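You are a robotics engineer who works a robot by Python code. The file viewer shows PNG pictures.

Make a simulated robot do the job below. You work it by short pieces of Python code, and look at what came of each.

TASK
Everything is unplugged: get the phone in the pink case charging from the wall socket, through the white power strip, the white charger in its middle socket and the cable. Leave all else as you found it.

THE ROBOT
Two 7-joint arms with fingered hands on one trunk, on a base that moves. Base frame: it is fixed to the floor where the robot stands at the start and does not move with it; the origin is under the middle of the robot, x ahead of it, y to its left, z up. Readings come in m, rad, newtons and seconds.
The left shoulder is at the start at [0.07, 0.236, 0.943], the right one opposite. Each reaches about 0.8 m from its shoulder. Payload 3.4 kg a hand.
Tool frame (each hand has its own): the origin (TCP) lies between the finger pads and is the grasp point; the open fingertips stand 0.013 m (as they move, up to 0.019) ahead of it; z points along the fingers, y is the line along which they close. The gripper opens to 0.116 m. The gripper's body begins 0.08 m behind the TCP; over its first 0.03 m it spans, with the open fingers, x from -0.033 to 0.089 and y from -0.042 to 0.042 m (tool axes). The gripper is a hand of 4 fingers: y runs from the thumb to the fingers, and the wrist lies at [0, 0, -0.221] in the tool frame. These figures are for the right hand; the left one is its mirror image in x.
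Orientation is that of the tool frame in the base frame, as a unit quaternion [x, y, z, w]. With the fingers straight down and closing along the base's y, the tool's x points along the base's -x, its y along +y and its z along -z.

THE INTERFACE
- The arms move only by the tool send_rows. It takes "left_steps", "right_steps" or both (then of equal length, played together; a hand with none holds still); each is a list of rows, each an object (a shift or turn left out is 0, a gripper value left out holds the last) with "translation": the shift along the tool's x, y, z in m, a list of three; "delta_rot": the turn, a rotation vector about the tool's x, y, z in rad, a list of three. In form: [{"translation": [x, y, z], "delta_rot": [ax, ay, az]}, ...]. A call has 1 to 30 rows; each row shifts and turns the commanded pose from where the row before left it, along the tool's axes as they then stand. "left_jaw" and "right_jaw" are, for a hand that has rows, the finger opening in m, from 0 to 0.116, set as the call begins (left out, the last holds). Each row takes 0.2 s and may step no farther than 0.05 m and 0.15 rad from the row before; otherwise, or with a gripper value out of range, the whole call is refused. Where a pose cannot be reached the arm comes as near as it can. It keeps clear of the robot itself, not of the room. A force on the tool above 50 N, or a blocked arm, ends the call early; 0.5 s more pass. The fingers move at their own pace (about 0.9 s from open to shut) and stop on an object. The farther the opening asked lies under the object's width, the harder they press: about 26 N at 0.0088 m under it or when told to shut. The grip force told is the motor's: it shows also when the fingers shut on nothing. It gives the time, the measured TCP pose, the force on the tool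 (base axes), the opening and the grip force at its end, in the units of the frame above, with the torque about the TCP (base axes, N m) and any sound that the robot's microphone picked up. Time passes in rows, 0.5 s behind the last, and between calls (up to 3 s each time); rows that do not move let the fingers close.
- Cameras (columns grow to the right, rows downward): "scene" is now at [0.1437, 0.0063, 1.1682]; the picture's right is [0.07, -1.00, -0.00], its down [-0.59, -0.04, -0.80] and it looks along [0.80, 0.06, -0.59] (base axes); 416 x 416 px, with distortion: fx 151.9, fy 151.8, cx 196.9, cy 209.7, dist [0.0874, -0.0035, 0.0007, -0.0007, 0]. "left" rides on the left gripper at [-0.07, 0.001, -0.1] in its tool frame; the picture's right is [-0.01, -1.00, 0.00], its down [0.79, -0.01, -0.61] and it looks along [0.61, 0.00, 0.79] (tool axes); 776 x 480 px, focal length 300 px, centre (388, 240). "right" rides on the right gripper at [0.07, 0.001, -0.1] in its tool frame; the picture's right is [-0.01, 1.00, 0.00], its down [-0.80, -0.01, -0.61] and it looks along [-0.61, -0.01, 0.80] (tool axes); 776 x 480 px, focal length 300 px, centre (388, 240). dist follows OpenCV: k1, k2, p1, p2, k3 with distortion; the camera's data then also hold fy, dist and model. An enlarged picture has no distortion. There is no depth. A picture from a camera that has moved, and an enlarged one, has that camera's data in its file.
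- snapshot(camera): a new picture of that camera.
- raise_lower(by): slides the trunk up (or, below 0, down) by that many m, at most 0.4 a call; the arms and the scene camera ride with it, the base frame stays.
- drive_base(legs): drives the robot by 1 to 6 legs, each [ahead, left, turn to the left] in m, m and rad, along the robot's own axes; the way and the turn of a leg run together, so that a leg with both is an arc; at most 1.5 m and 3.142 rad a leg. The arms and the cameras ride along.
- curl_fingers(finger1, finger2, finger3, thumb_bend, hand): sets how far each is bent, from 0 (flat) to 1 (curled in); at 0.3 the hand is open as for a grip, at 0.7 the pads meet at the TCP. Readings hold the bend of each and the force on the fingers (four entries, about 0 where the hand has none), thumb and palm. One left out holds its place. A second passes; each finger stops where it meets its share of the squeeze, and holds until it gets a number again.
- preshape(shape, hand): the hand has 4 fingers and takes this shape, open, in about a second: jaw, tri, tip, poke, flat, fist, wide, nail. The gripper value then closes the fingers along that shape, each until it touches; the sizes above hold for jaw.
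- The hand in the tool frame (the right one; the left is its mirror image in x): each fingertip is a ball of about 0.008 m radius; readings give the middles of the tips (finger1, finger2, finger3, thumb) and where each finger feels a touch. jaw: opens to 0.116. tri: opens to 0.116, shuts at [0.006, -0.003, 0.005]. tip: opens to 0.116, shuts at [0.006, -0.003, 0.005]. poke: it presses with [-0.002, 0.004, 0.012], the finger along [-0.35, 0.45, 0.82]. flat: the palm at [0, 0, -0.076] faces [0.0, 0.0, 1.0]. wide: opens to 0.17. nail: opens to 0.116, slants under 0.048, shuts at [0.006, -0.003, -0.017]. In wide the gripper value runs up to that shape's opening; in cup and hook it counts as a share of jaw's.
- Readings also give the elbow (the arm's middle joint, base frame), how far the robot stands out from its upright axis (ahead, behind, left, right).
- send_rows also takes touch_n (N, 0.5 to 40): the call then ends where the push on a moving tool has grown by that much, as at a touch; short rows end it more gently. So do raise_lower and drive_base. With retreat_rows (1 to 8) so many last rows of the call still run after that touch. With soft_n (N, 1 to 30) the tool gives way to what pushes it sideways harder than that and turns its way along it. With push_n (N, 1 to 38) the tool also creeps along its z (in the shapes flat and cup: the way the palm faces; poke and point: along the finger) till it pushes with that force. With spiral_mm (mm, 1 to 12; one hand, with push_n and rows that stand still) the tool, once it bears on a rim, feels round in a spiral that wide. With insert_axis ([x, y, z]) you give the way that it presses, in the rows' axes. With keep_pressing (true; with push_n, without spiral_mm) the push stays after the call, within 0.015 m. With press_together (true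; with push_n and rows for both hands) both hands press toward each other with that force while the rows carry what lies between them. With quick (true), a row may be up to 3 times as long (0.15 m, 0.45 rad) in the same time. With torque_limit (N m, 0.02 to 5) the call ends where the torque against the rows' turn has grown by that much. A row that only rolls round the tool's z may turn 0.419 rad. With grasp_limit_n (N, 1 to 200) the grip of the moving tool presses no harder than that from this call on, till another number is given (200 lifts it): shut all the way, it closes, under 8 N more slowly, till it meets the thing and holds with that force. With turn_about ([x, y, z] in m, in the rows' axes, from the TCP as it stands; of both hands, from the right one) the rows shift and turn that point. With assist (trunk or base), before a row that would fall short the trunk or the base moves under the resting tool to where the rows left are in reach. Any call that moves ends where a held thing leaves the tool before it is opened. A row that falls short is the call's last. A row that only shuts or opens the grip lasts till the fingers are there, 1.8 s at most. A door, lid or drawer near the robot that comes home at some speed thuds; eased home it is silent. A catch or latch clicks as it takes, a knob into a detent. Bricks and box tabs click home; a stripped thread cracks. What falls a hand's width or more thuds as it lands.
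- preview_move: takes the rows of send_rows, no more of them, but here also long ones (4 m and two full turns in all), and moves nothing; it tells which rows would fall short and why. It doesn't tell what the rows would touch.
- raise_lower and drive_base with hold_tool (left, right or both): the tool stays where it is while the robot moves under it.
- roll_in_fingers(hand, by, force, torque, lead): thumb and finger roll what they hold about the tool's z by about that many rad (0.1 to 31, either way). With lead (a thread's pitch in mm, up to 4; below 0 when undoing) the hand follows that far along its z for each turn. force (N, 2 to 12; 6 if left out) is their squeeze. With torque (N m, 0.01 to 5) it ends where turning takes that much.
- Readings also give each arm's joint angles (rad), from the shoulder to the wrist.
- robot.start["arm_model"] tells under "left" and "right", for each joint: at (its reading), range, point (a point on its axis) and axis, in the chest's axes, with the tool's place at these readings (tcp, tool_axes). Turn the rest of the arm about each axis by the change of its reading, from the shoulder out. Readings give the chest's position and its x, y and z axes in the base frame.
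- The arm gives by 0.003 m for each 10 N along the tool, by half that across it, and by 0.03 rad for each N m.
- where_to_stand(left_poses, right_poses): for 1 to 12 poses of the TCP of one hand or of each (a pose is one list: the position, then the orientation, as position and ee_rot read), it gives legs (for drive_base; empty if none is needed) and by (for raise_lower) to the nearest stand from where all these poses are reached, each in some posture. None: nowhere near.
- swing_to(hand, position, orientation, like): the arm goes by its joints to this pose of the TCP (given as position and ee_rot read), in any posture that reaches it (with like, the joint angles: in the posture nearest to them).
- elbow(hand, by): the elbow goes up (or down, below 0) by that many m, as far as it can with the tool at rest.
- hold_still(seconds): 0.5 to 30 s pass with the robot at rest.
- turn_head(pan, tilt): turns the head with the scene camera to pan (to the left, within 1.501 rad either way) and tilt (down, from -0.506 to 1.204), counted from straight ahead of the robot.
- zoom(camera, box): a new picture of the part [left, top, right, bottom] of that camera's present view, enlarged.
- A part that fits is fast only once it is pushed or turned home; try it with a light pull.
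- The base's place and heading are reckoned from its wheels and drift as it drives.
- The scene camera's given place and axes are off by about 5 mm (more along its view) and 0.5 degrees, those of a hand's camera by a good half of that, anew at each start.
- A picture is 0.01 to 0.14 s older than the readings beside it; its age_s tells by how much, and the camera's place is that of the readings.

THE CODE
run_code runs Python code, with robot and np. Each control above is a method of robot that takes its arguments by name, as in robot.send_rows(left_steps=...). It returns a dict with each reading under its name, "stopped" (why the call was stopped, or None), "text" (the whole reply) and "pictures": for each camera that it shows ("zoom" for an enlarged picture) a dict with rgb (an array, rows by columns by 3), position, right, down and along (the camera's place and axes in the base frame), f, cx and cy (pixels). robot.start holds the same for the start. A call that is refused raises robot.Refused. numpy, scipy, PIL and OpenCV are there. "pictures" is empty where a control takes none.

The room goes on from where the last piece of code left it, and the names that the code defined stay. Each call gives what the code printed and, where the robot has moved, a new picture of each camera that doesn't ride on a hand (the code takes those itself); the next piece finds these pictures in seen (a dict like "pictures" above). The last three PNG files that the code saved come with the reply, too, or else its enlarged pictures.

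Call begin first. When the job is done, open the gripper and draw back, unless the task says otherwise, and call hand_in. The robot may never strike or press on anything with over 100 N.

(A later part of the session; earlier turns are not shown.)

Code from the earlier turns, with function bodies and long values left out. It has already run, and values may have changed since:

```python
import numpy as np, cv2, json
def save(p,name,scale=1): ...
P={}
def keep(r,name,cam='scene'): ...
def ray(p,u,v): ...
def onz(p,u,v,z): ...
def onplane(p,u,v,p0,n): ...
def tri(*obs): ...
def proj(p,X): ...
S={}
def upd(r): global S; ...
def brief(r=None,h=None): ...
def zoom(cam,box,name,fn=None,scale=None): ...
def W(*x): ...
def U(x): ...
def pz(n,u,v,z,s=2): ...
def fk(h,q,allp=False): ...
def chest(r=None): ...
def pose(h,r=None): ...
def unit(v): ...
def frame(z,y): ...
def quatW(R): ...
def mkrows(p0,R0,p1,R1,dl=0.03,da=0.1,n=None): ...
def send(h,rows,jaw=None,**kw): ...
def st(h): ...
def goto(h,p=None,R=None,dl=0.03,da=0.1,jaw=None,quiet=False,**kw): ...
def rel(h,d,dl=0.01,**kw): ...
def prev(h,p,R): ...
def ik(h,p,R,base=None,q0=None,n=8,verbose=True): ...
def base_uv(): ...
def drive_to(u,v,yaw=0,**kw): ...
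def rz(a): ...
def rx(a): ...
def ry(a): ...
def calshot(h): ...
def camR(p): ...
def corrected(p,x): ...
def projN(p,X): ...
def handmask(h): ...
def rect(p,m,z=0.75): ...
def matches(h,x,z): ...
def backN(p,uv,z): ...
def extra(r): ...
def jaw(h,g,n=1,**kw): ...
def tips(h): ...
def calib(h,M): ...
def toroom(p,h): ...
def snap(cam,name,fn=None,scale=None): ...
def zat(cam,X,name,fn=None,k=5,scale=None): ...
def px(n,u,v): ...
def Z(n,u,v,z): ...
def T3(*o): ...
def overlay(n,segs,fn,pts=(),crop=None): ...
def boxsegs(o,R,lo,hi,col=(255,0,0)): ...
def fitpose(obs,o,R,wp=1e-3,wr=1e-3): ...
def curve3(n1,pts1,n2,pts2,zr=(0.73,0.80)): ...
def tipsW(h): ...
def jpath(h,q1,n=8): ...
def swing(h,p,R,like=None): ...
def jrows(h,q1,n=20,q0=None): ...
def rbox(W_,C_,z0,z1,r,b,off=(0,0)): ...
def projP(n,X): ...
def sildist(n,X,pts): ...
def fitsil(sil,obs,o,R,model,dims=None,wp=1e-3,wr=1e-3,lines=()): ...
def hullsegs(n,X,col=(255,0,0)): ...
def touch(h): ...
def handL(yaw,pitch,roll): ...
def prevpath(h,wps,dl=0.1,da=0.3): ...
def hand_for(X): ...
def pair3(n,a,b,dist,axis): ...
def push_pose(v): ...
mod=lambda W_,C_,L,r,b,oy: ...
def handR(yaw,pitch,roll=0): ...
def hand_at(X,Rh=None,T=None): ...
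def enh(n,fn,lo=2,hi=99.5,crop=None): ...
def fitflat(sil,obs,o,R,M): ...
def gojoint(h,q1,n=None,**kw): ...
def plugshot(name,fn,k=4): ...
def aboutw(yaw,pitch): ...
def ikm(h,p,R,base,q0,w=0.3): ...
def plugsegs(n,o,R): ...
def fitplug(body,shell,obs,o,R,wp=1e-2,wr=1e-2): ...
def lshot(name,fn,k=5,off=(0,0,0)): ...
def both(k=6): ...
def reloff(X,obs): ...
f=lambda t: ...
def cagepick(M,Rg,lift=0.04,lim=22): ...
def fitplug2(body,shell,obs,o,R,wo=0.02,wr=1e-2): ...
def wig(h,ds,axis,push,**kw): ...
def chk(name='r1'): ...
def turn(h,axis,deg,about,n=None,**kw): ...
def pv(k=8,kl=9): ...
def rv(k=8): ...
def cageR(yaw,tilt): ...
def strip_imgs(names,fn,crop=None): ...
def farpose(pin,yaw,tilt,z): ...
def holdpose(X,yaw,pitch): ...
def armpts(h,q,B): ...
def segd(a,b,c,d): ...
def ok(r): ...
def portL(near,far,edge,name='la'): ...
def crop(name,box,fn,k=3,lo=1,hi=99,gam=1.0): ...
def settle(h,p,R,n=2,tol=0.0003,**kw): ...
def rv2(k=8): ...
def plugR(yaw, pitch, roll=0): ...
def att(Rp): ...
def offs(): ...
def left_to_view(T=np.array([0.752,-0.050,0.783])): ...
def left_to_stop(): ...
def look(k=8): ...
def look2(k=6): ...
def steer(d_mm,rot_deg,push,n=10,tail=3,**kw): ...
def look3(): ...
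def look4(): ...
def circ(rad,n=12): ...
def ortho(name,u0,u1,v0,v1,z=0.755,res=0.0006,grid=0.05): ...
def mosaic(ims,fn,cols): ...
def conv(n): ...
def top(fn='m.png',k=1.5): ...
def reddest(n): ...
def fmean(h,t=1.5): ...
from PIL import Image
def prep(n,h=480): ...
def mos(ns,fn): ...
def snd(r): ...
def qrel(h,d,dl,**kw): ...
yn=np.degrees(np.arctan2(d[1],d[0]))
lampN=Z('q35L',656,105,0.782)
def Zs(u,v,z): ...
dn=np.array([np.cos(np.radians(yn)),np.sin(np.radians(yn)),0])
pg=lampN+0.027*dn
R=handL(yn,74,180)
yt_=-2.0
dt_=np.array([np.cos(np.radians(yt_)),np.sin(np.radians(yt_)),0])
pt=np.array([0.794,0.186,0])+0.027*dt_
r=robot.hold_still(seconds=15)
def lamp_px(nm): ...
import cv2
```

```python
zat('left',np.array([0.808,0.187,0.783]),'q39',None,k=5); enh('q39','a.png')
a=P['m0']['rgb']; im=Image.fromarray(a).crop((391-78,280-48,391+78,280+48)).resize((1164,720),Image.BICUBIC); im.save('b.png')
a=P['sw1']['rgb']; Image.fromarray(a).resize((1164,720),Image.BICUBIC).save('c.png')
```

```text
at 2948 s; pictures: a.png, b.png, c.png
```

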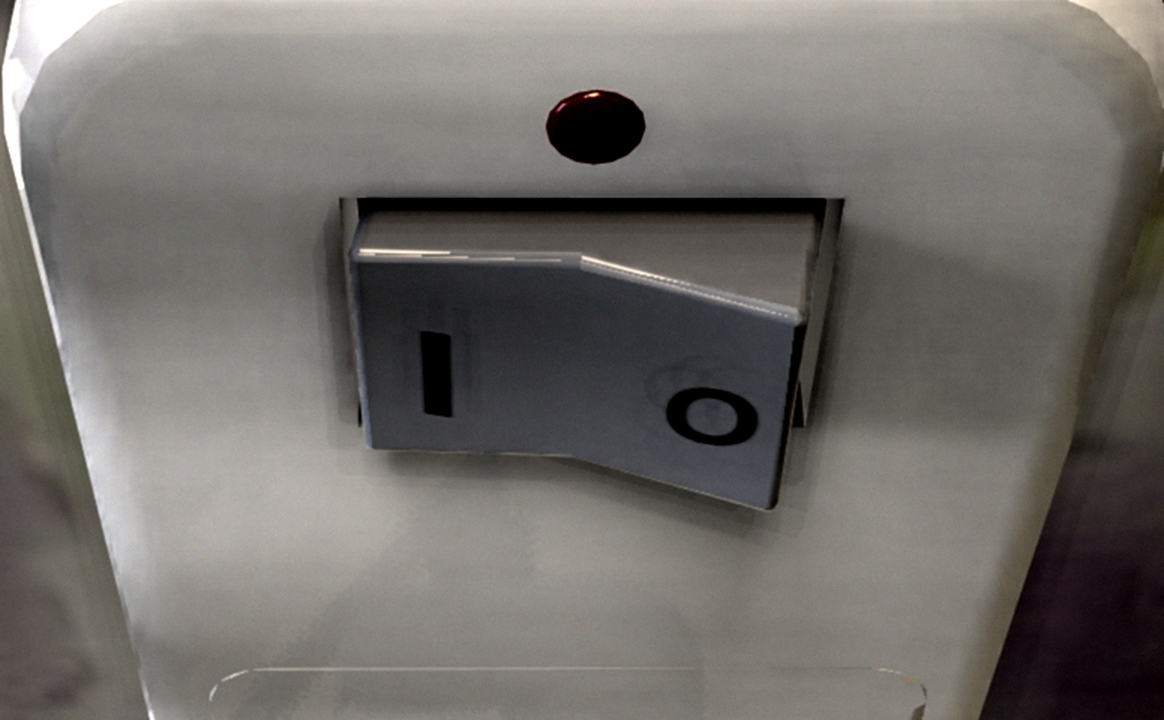

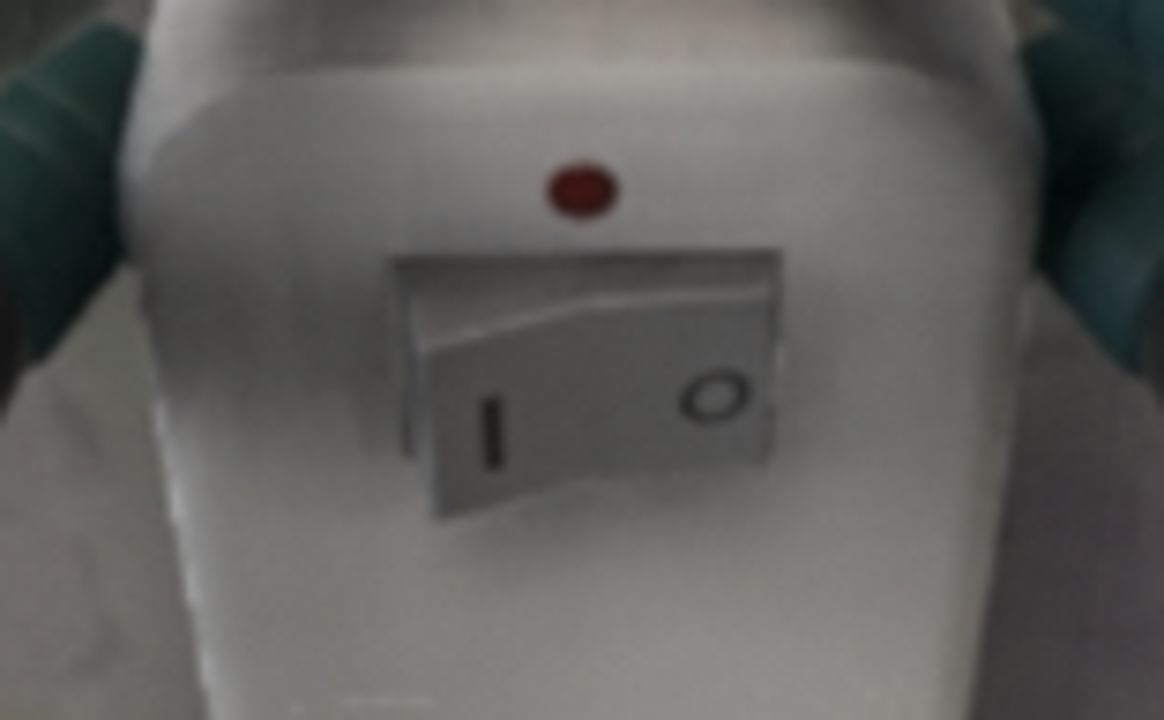

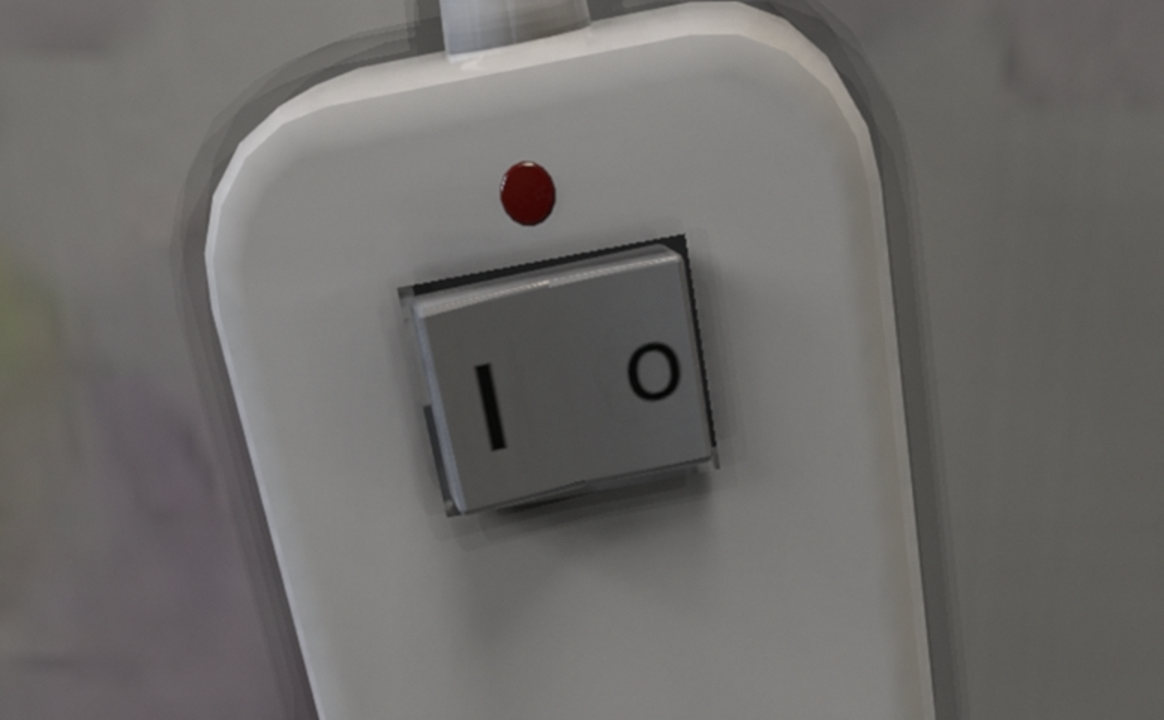

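```python
zat('left',np.array([0.888,0.183,0.784]),'q40',None,k=6); enh('q40','a.png')
r=rel('left',np.array([-0.01,0,0.07]),dl=0.007,touch_n=3)
wps=[(np.array([0.80,0.25,0.88]),handL(-20,65,180)),(np.array([0.815,0.295,0.845]),handL(-50,42,180))]
prevpath('left',wps)
```

```text
>> stops so far: 1, the hardest at 69 N
left p [0.8123 0.1854 0.8419] z [ 0.278 -0.002 -0.961] y [-0.036 -0.999 -0.008] F [ 0.  -0.1 -0.4] T [-0.   -0.03 -0.01] gap 0.0803 gf 0.0 ff [0.0, 0.0, 0.0, 0.0, 0.0, 0.0] j [0.087, 0.902, -0.798, 2.044, 0.442, -1.225, -0.691]
5 every row is in reach
at 2951 s; pictures: scene, a.png
```

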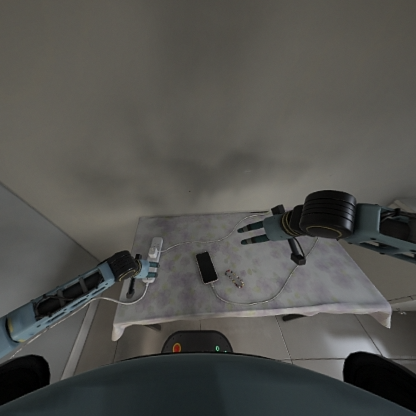

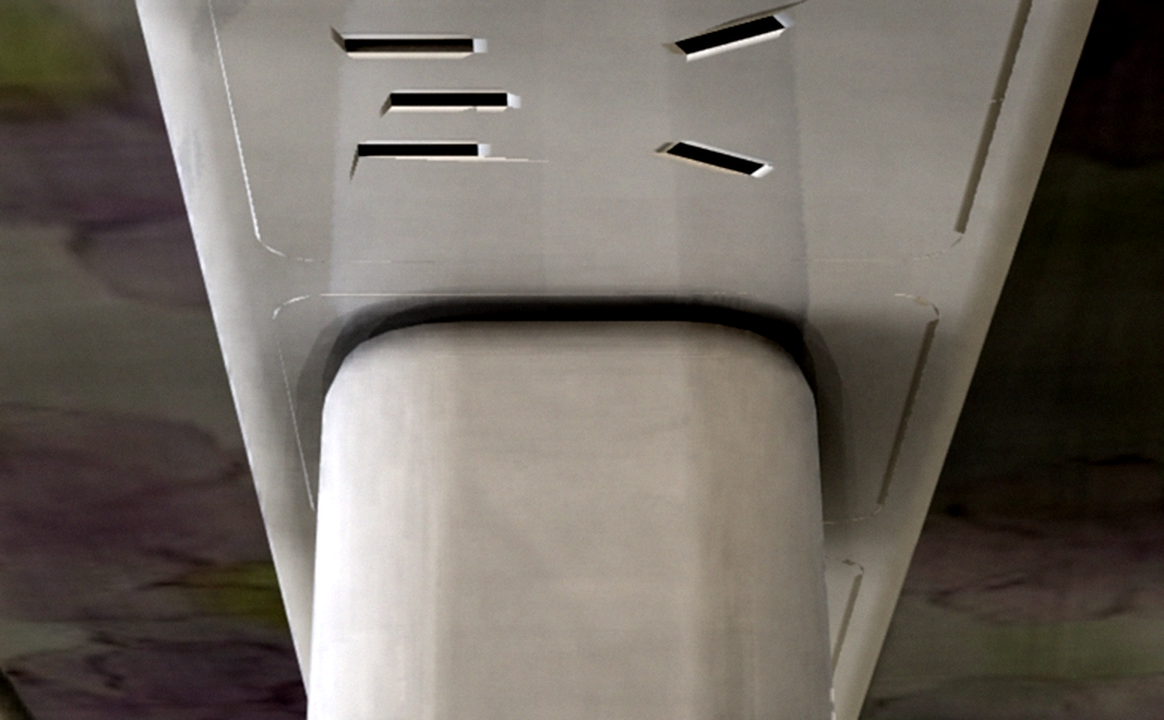

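```python
mos(['ch1','c4','c5','c6','c7','c8'],'a.png')
```

```text
at 2951 s; pictures: a.png
```

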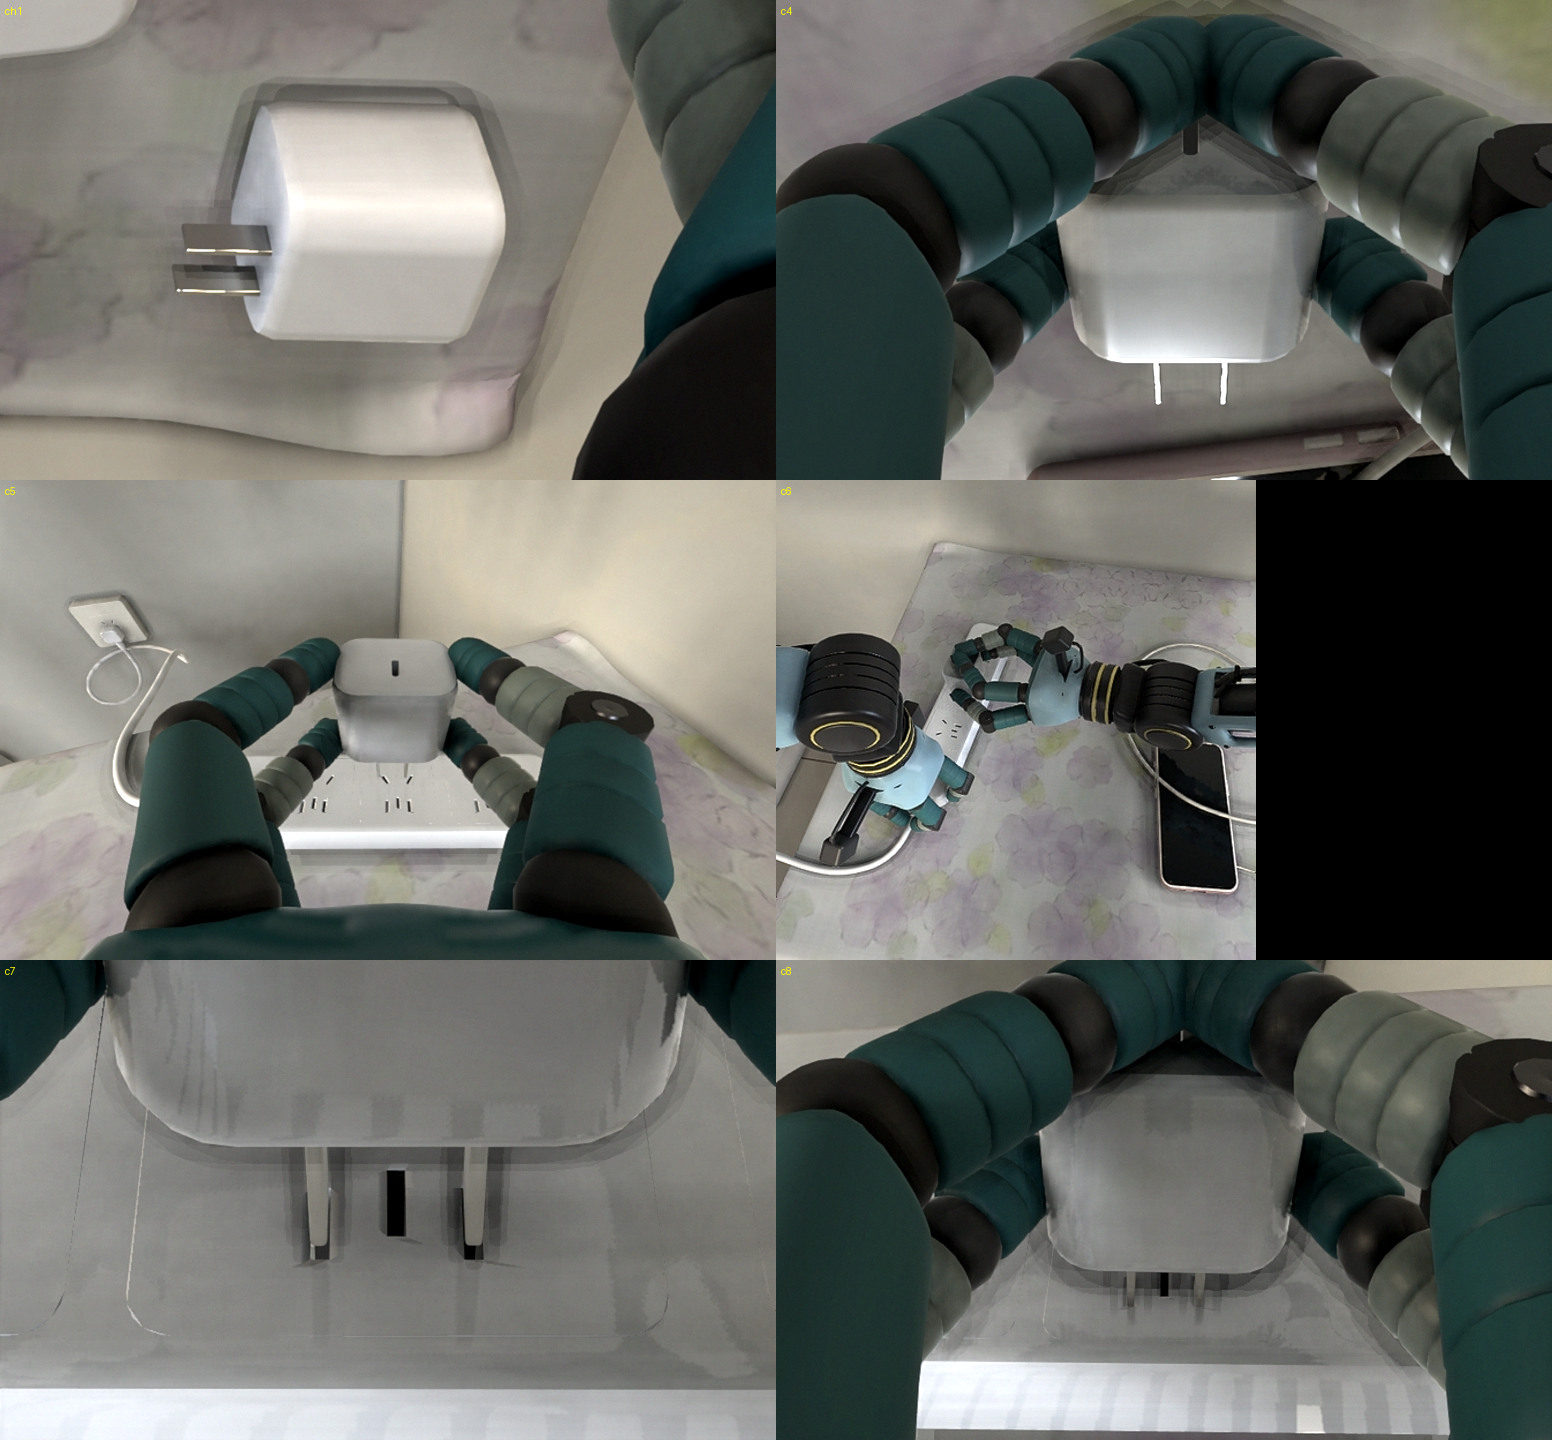

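```python
for p,R in wps:
    r=goto('left',p,R,dl=0.012,da=0.07,jaw=0.10,touch_n=4)
    if not ok(r): break
zat('left',np.array([0.907,0.178,0.815]),'q41',None,k=5); enh('q41','a.png')
snap('left','q41L','b.png')
```

```text
>> stops so far: 1, the hardest at 69 N
left p [0.8    0.2487 0.8798] z [ 0.398 -0.148 -0.905] y [-0.339 -0.941  0.005] F [-0.7  0.3  0.5] T [-0.01  0.01  0.02] gap 0.1002 gf 0.1 ff [0.1, 0.0, 0.0, 0.0, 0.0, 0.0] j [-0.075, 1.391, -0.724, 2.187, 0.574, -0.71, -0.862]
   err [ 0.     -0.0013 -0.0002] [-0.005 -0.     0.003]
  >> stops so far: 1, the hardest at 69 N
left p [0.8136 0.2954 0.8447] z [ 0.481 -0.571 -0.665] y [-0.766 -0.643 -0.001] F [-0.4 -0.7 -0.3] T [-0.01  0.01 -0.02] gap 0.1002 gf 0.0 ff [0.0, 0.1, 0.1, 0.0, 0.1, 0.1] j [1.047, 1.375, -2.124, 1.628, 0.403, 0.41, -1.037]
   err [-0.0014  0.0004 -0.0003] [-0.003 -0.005  0.001]
at 2959 s; pictures: scene, a.png, b.png
```

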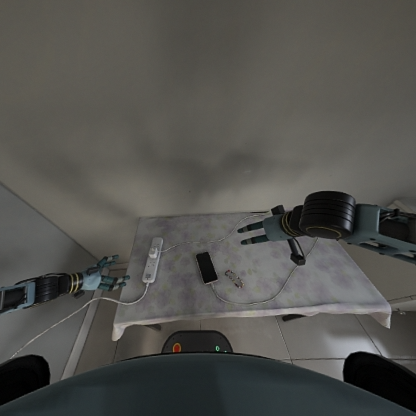

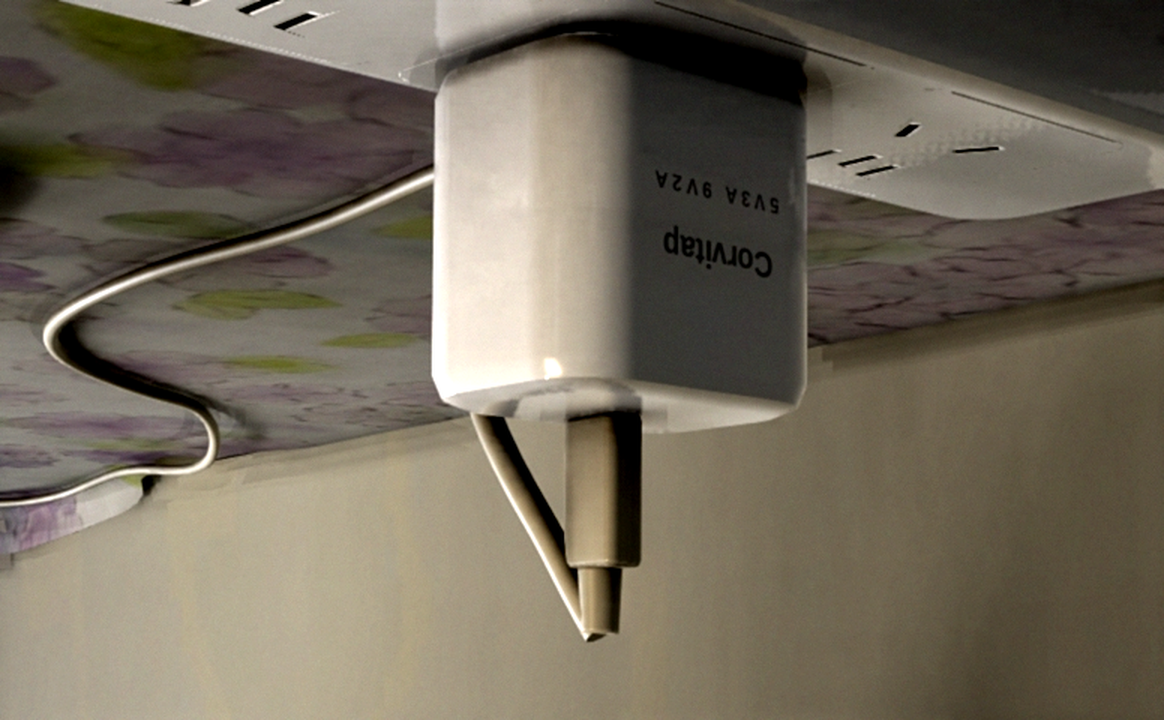

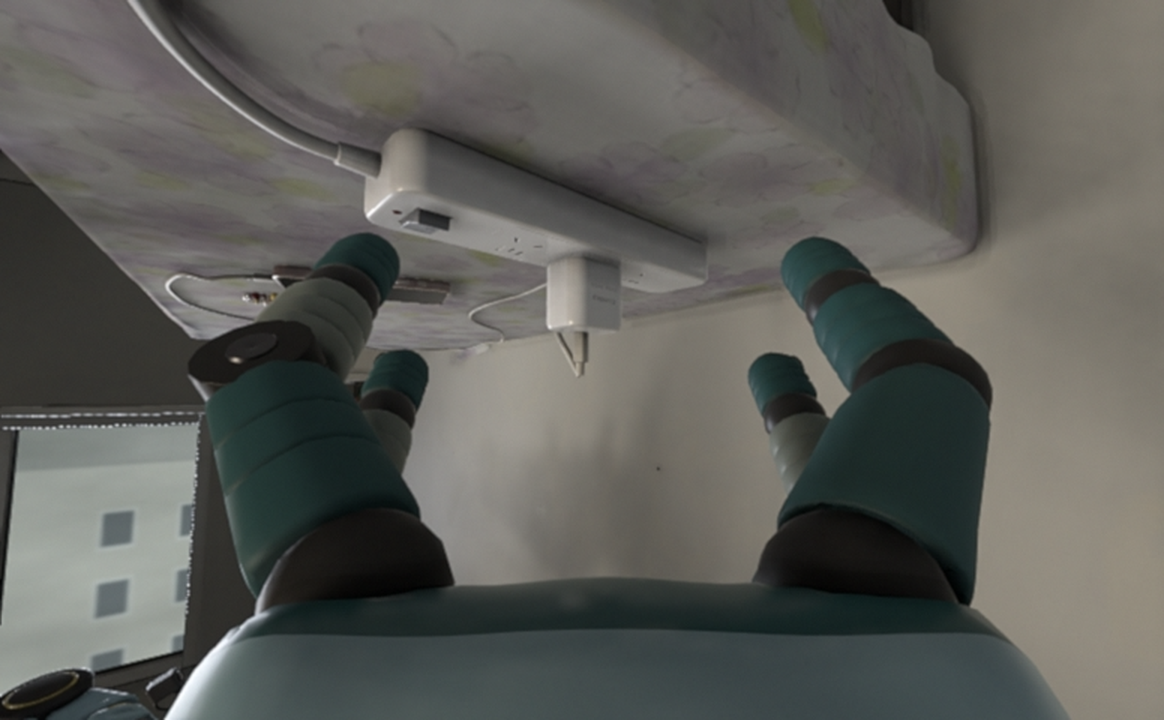

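```python
wps=[(np.array([0.79,0.28,0.91]),handL(-25,60,180)),(np.array([0.79,0.27,1.0]),handL(0,70,180))]
prevpath('left',wps)
for p,R in wps:
    r=goto('left',p,R,dl=0.015,da=0.08,jaw=0.116)
    if not ok(r): break
snap('scene','q42s','a.png',scale=2)
Xph=Z('q42s',422,568,0.756); print(Xph)
st('right')
zat('right',Xph,'q42',None,k=6); enh('q42','b.png')
zat('scene',Xph,'q42z',None,k=6); enh('q42z','c.png')
print(P['q42']['position'])
```

```text
4 every row is in reach
  >> left hand out of reach, approached as far as the arm can: row 4 (row 4: joint 3 at its end (1 is at the shoulder); short by 0.009 m and 0.07 rad) | stops so far: 1, the hardest at 69 N
left p [0.8039 0.2888 0.8727] z [ 0.493 -0.411 -0.766] y [-0.628 -0.778  0.014] F [-0.1  0.7  0.1] T [ 0.01 -0.03  0.  ] gap 0.1158 gf 0.0 ff [0.0, 0.0, 0.0, 0.0, 0.1, 0.0] j [1.58, 1.529, -2.56, 1.944, -0.075, 0.031, -0.438]
   err [ 0.0139  0.0088 -0.0373] [-0.104 -0.14  -0.24 ]
[ 0.7856 -0.1013  0.756 ]
right p [ 0.839  -0.2466  1.0983] z [ 0.408  0.092 -0.908] y [-0.223  0.975 -0.001] F [-0.3 -0.2 -0.5] T [-0.03  0.03  0.02] gap 0.1161 gf 0.0 ff [0.0, 0.0, 0.0, 0.0, 0.0, 0.1] j [1.227, 1.34, -1.265, 2.506, 1.147, -1.361, -0.606]
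[ 0.7399 -0.2714  1.1561]
at 2961 s; pictures: scene, a.png, b.png, c.png
```

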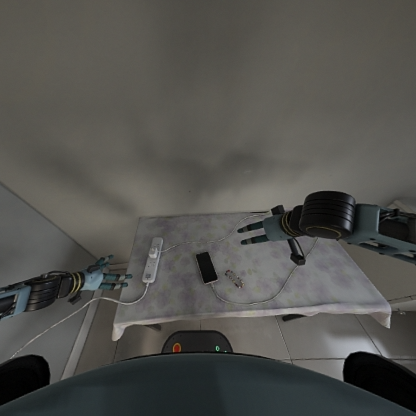

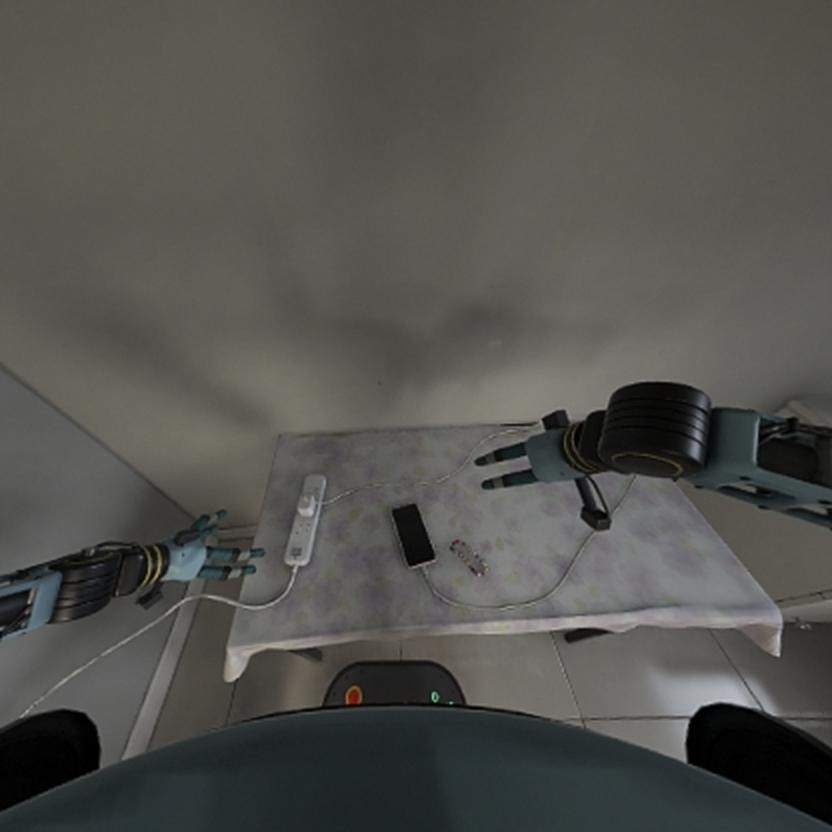

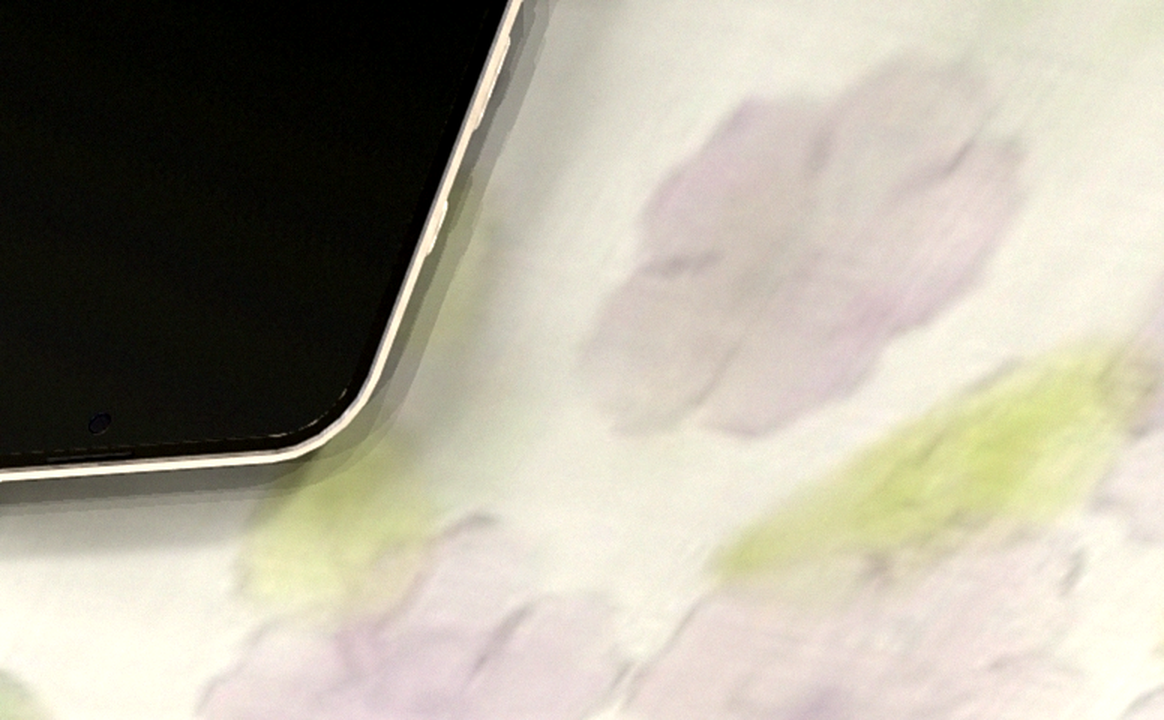

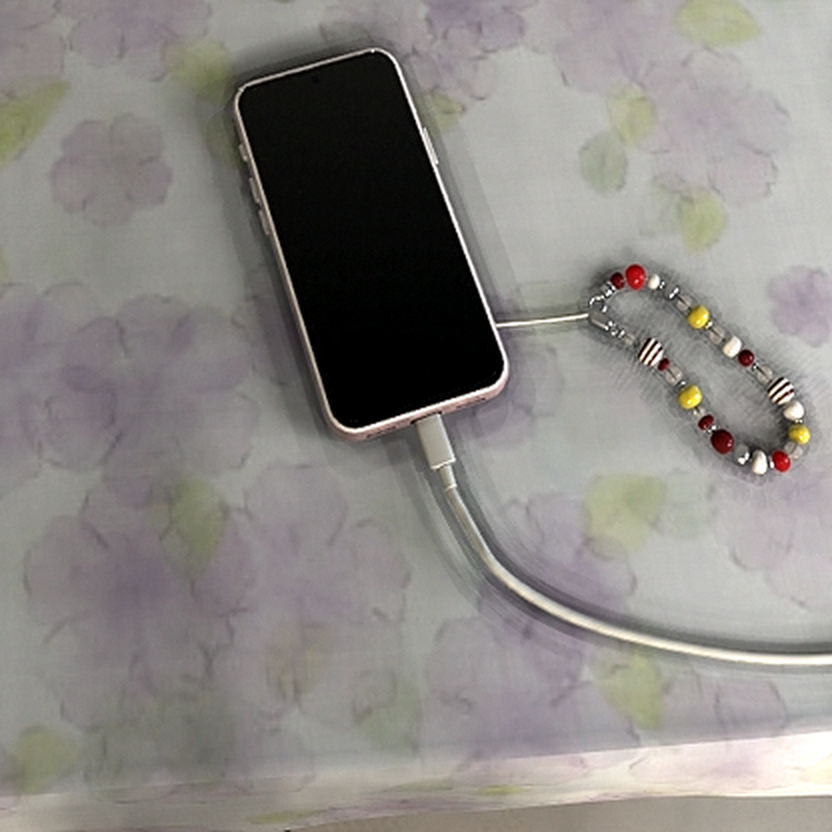

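```python
print(U(np.array(S['left_elbow'])),U(np.array(S['right_elbow'])),S['trunk travel left (down, up)'])
r=robot.raise_lower(by=0.11); upd(r); print(r['stopped']); st('left'); st('right')
print(U(np.array(S['left_elbow'])),S['stands out'])
r=robot.turn_head(pan=0.7,tilt=0.85); upd(r)
snap('scene','q43s','a.png',scale=2)
zat('scene',np.array([0.53,0.73,0.61]),'q43z',None,k=6); enh('q43z','b.png')
```

```text
[0.5331 0.4686 1.2859] [ 0.5983 -0.5379  1.2907] [-0.817, 0.123]
None
left p [0.8035 0.2888 0.9833] z [ 0.489 -0.413 -0.769] y [-0.629 -0.777  0.017] F [ 0.7 -0.4 -0.8] T [-0.02  0.02  0.  ] gap 0.1158 gf 0.1 ff [0.1, 0.0, 0.1, 0.0, 0.0, 0.0] j [1.588, 1.531, -2.564, 1.946, -0.333, 0.031, -0.178]
right p [ 0.8394 -0.2482  1.2088] z [ 0.408  0.092 -0.908] y [-0.223  0.975 -0.001] F [-1.1  0.5 -1.1] T [-0.02 -0.04 -0.01] gap 0.1161 gf 0.0 ff [0.1, 0.0, 0.0, 0.0, 0.0, 0.0] j [1.234, 1.342, -1.269, 2.506, 1.152, -1.361, -0.607]
[0.5335 0.468  1.3972] [0.443, 0.263, 0.571, 0.559]
at 2964 s; pictures: scene, a.png, b.png
```

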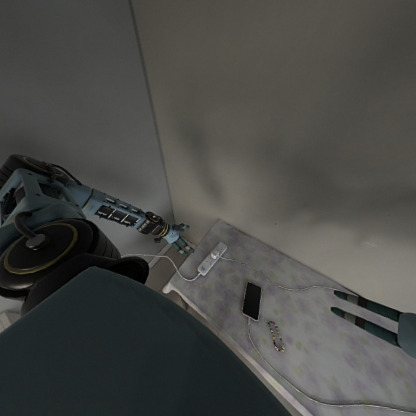

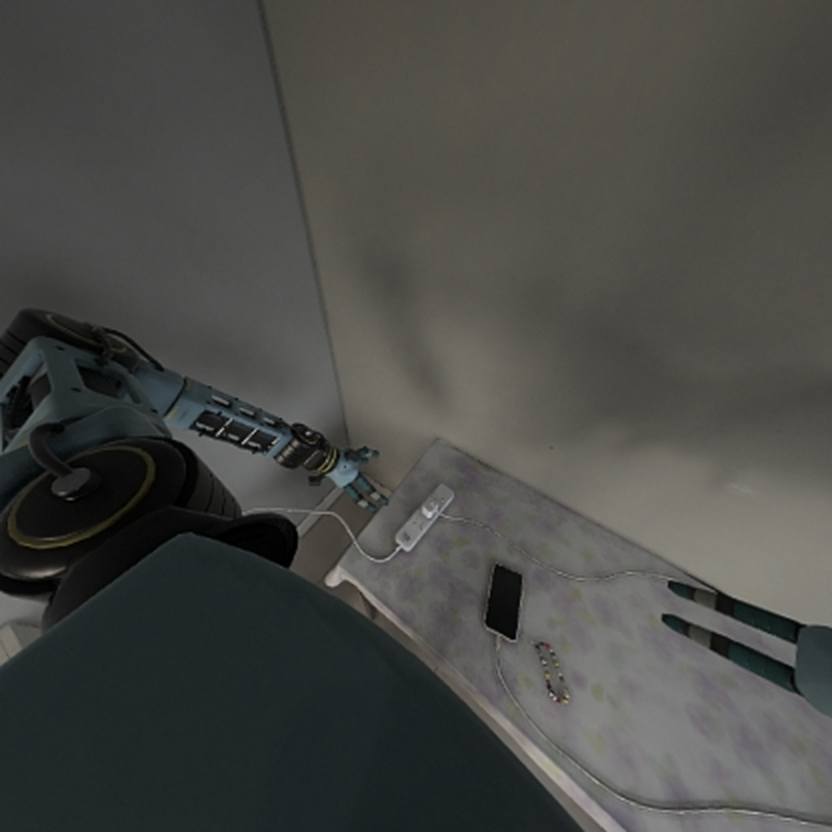

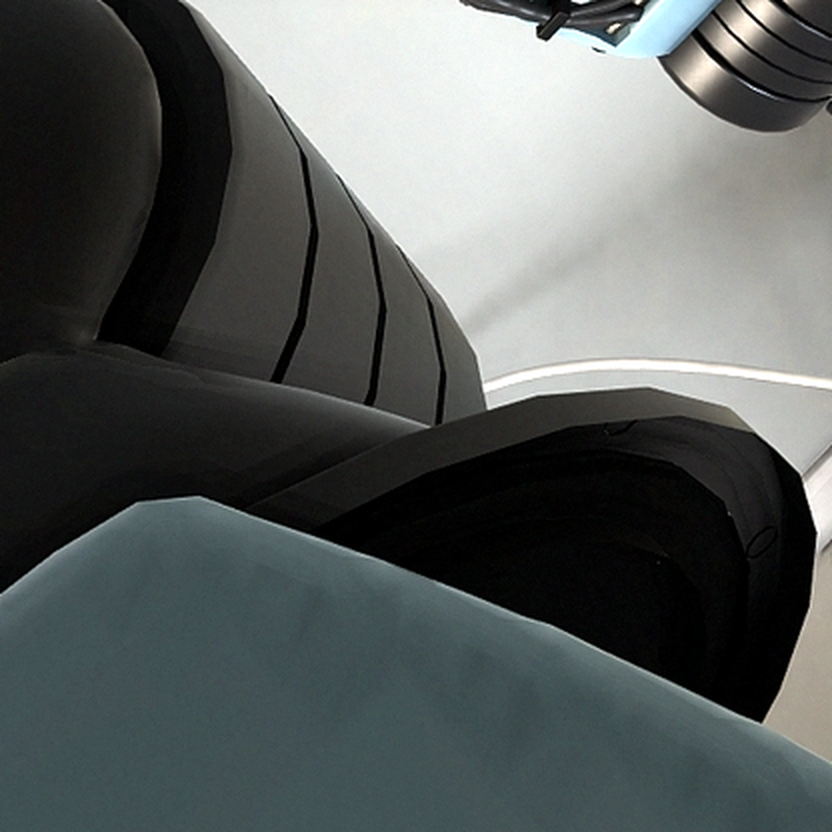

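```python
r=drive_to(0.34,-0.22,0.1); print(r['stopped'] if r else None)
r=drive_to(0.20,-0.25,0.3); print(r['stopped'] if r else None)
r=robot.turn_head(pan=0.2,tilt=0.75); upd(r)
zat('scene',np.array([0.89,0.18,0.79]),'q44a',None,k=6)
r=robot.hold_still(seconds=20); upd(r); st('left'); st('right')
snap('scene','q44s',None); enh('q44s','a.png')
zat('scene',np.array([0.89,0.18,0.79]),'q44b',None,k=6); enh('q44b','b.png')
zat('scene',np.array([0.53,0.73,0.61]),'q44z',None,k=6); enh('q44z','c.png')
print(lamp_px('q44a'),lamp_px('q44b'))
```

```text
>> stops so far: 1, the hardest at 69 N
base [ 0.3356 -0.2248  0.103   1.4209]
None
  >> stops so far: 1, the hardest at 69 N
base [ 0.2029 -0.2475  0.305   1.4208]
None
left p [0.4548 0.1723 0.9835] z [ 0.591 -0.249 -0.768] y [-0.371 -0.928  0.015] F [-0.1  0.1  0.9] T [-0.01 -0.02  0.03] gap 0.1158 gf 0.0 ff [0.1, 0.1, 0.0, 0.1, 0.1, 0.0] j [1.581, 1.532, -2.557, 1.946, -0.333, 0.033, -0.18]
right p [ 0.6447 -0.3313  1.209 ] z [ 0.364  0.209 -0.908] y [-0.501  0.865 -0.001] F [-0.9 -0.3 -0.8] T [0.03 0.02 0.  ] gap 0.1161 gf 0.1 ff [0.0, 0.0, 0.0, 0.0, 0.1, 0.1] j [1.234, 1.342, -1.269, 2.508, 1.152, -1.361, -0.606]
(np.float64(731.0962748887147), np.float64(797.407500396738)) (np.float64(731.8571038989512), np.float64(797.5753121614985))
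at 2991 s; pictures: scene, a.png, b.png, c.png
```

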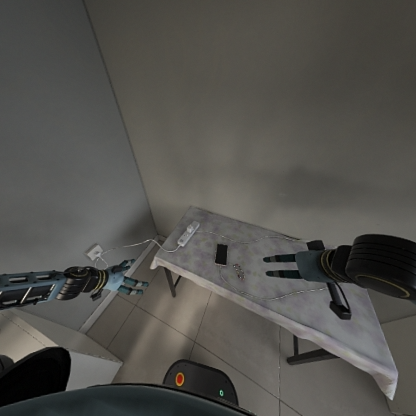

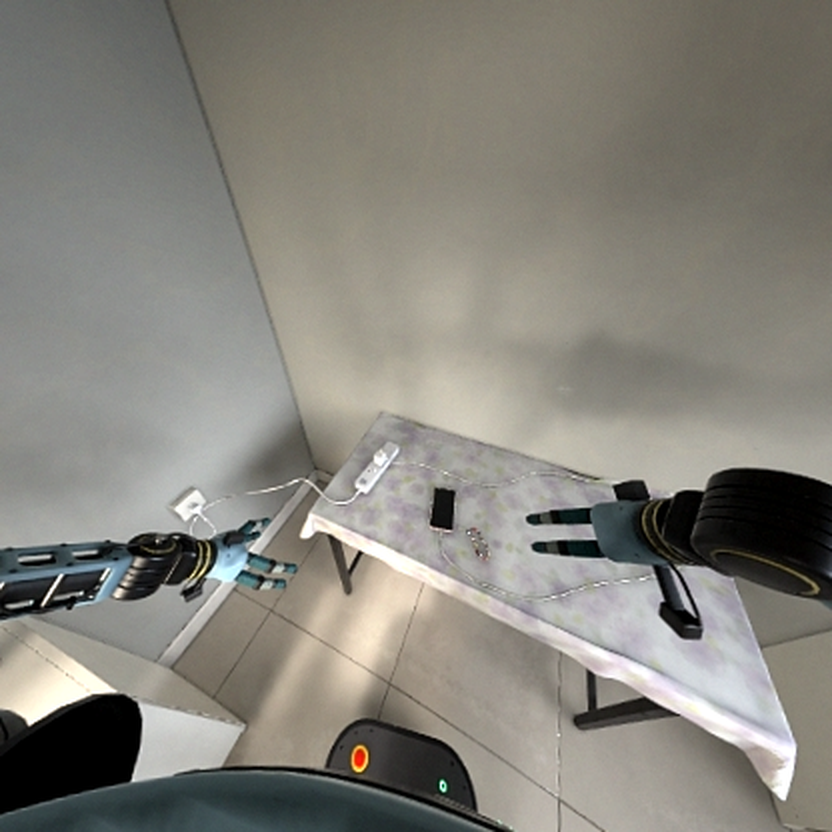

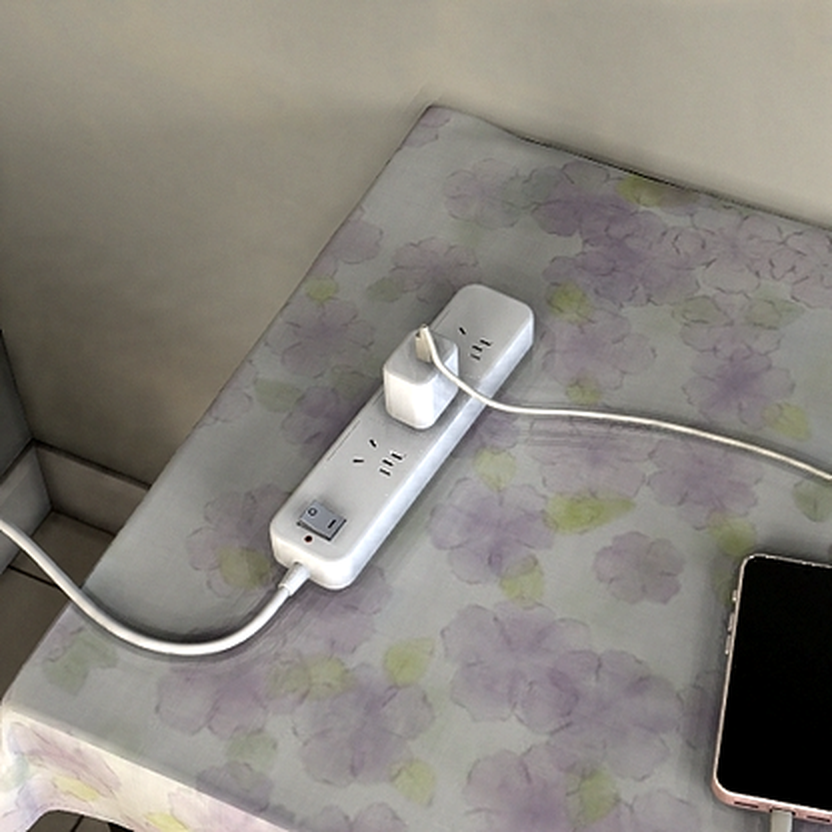

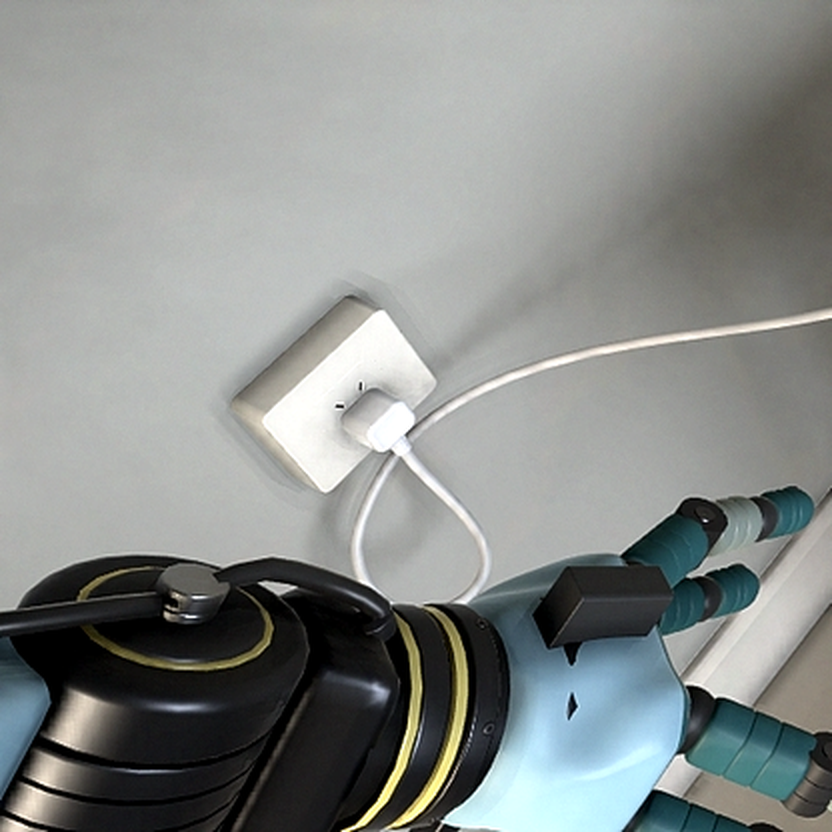

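Request:
hand_in()

```text
Handed in.
```

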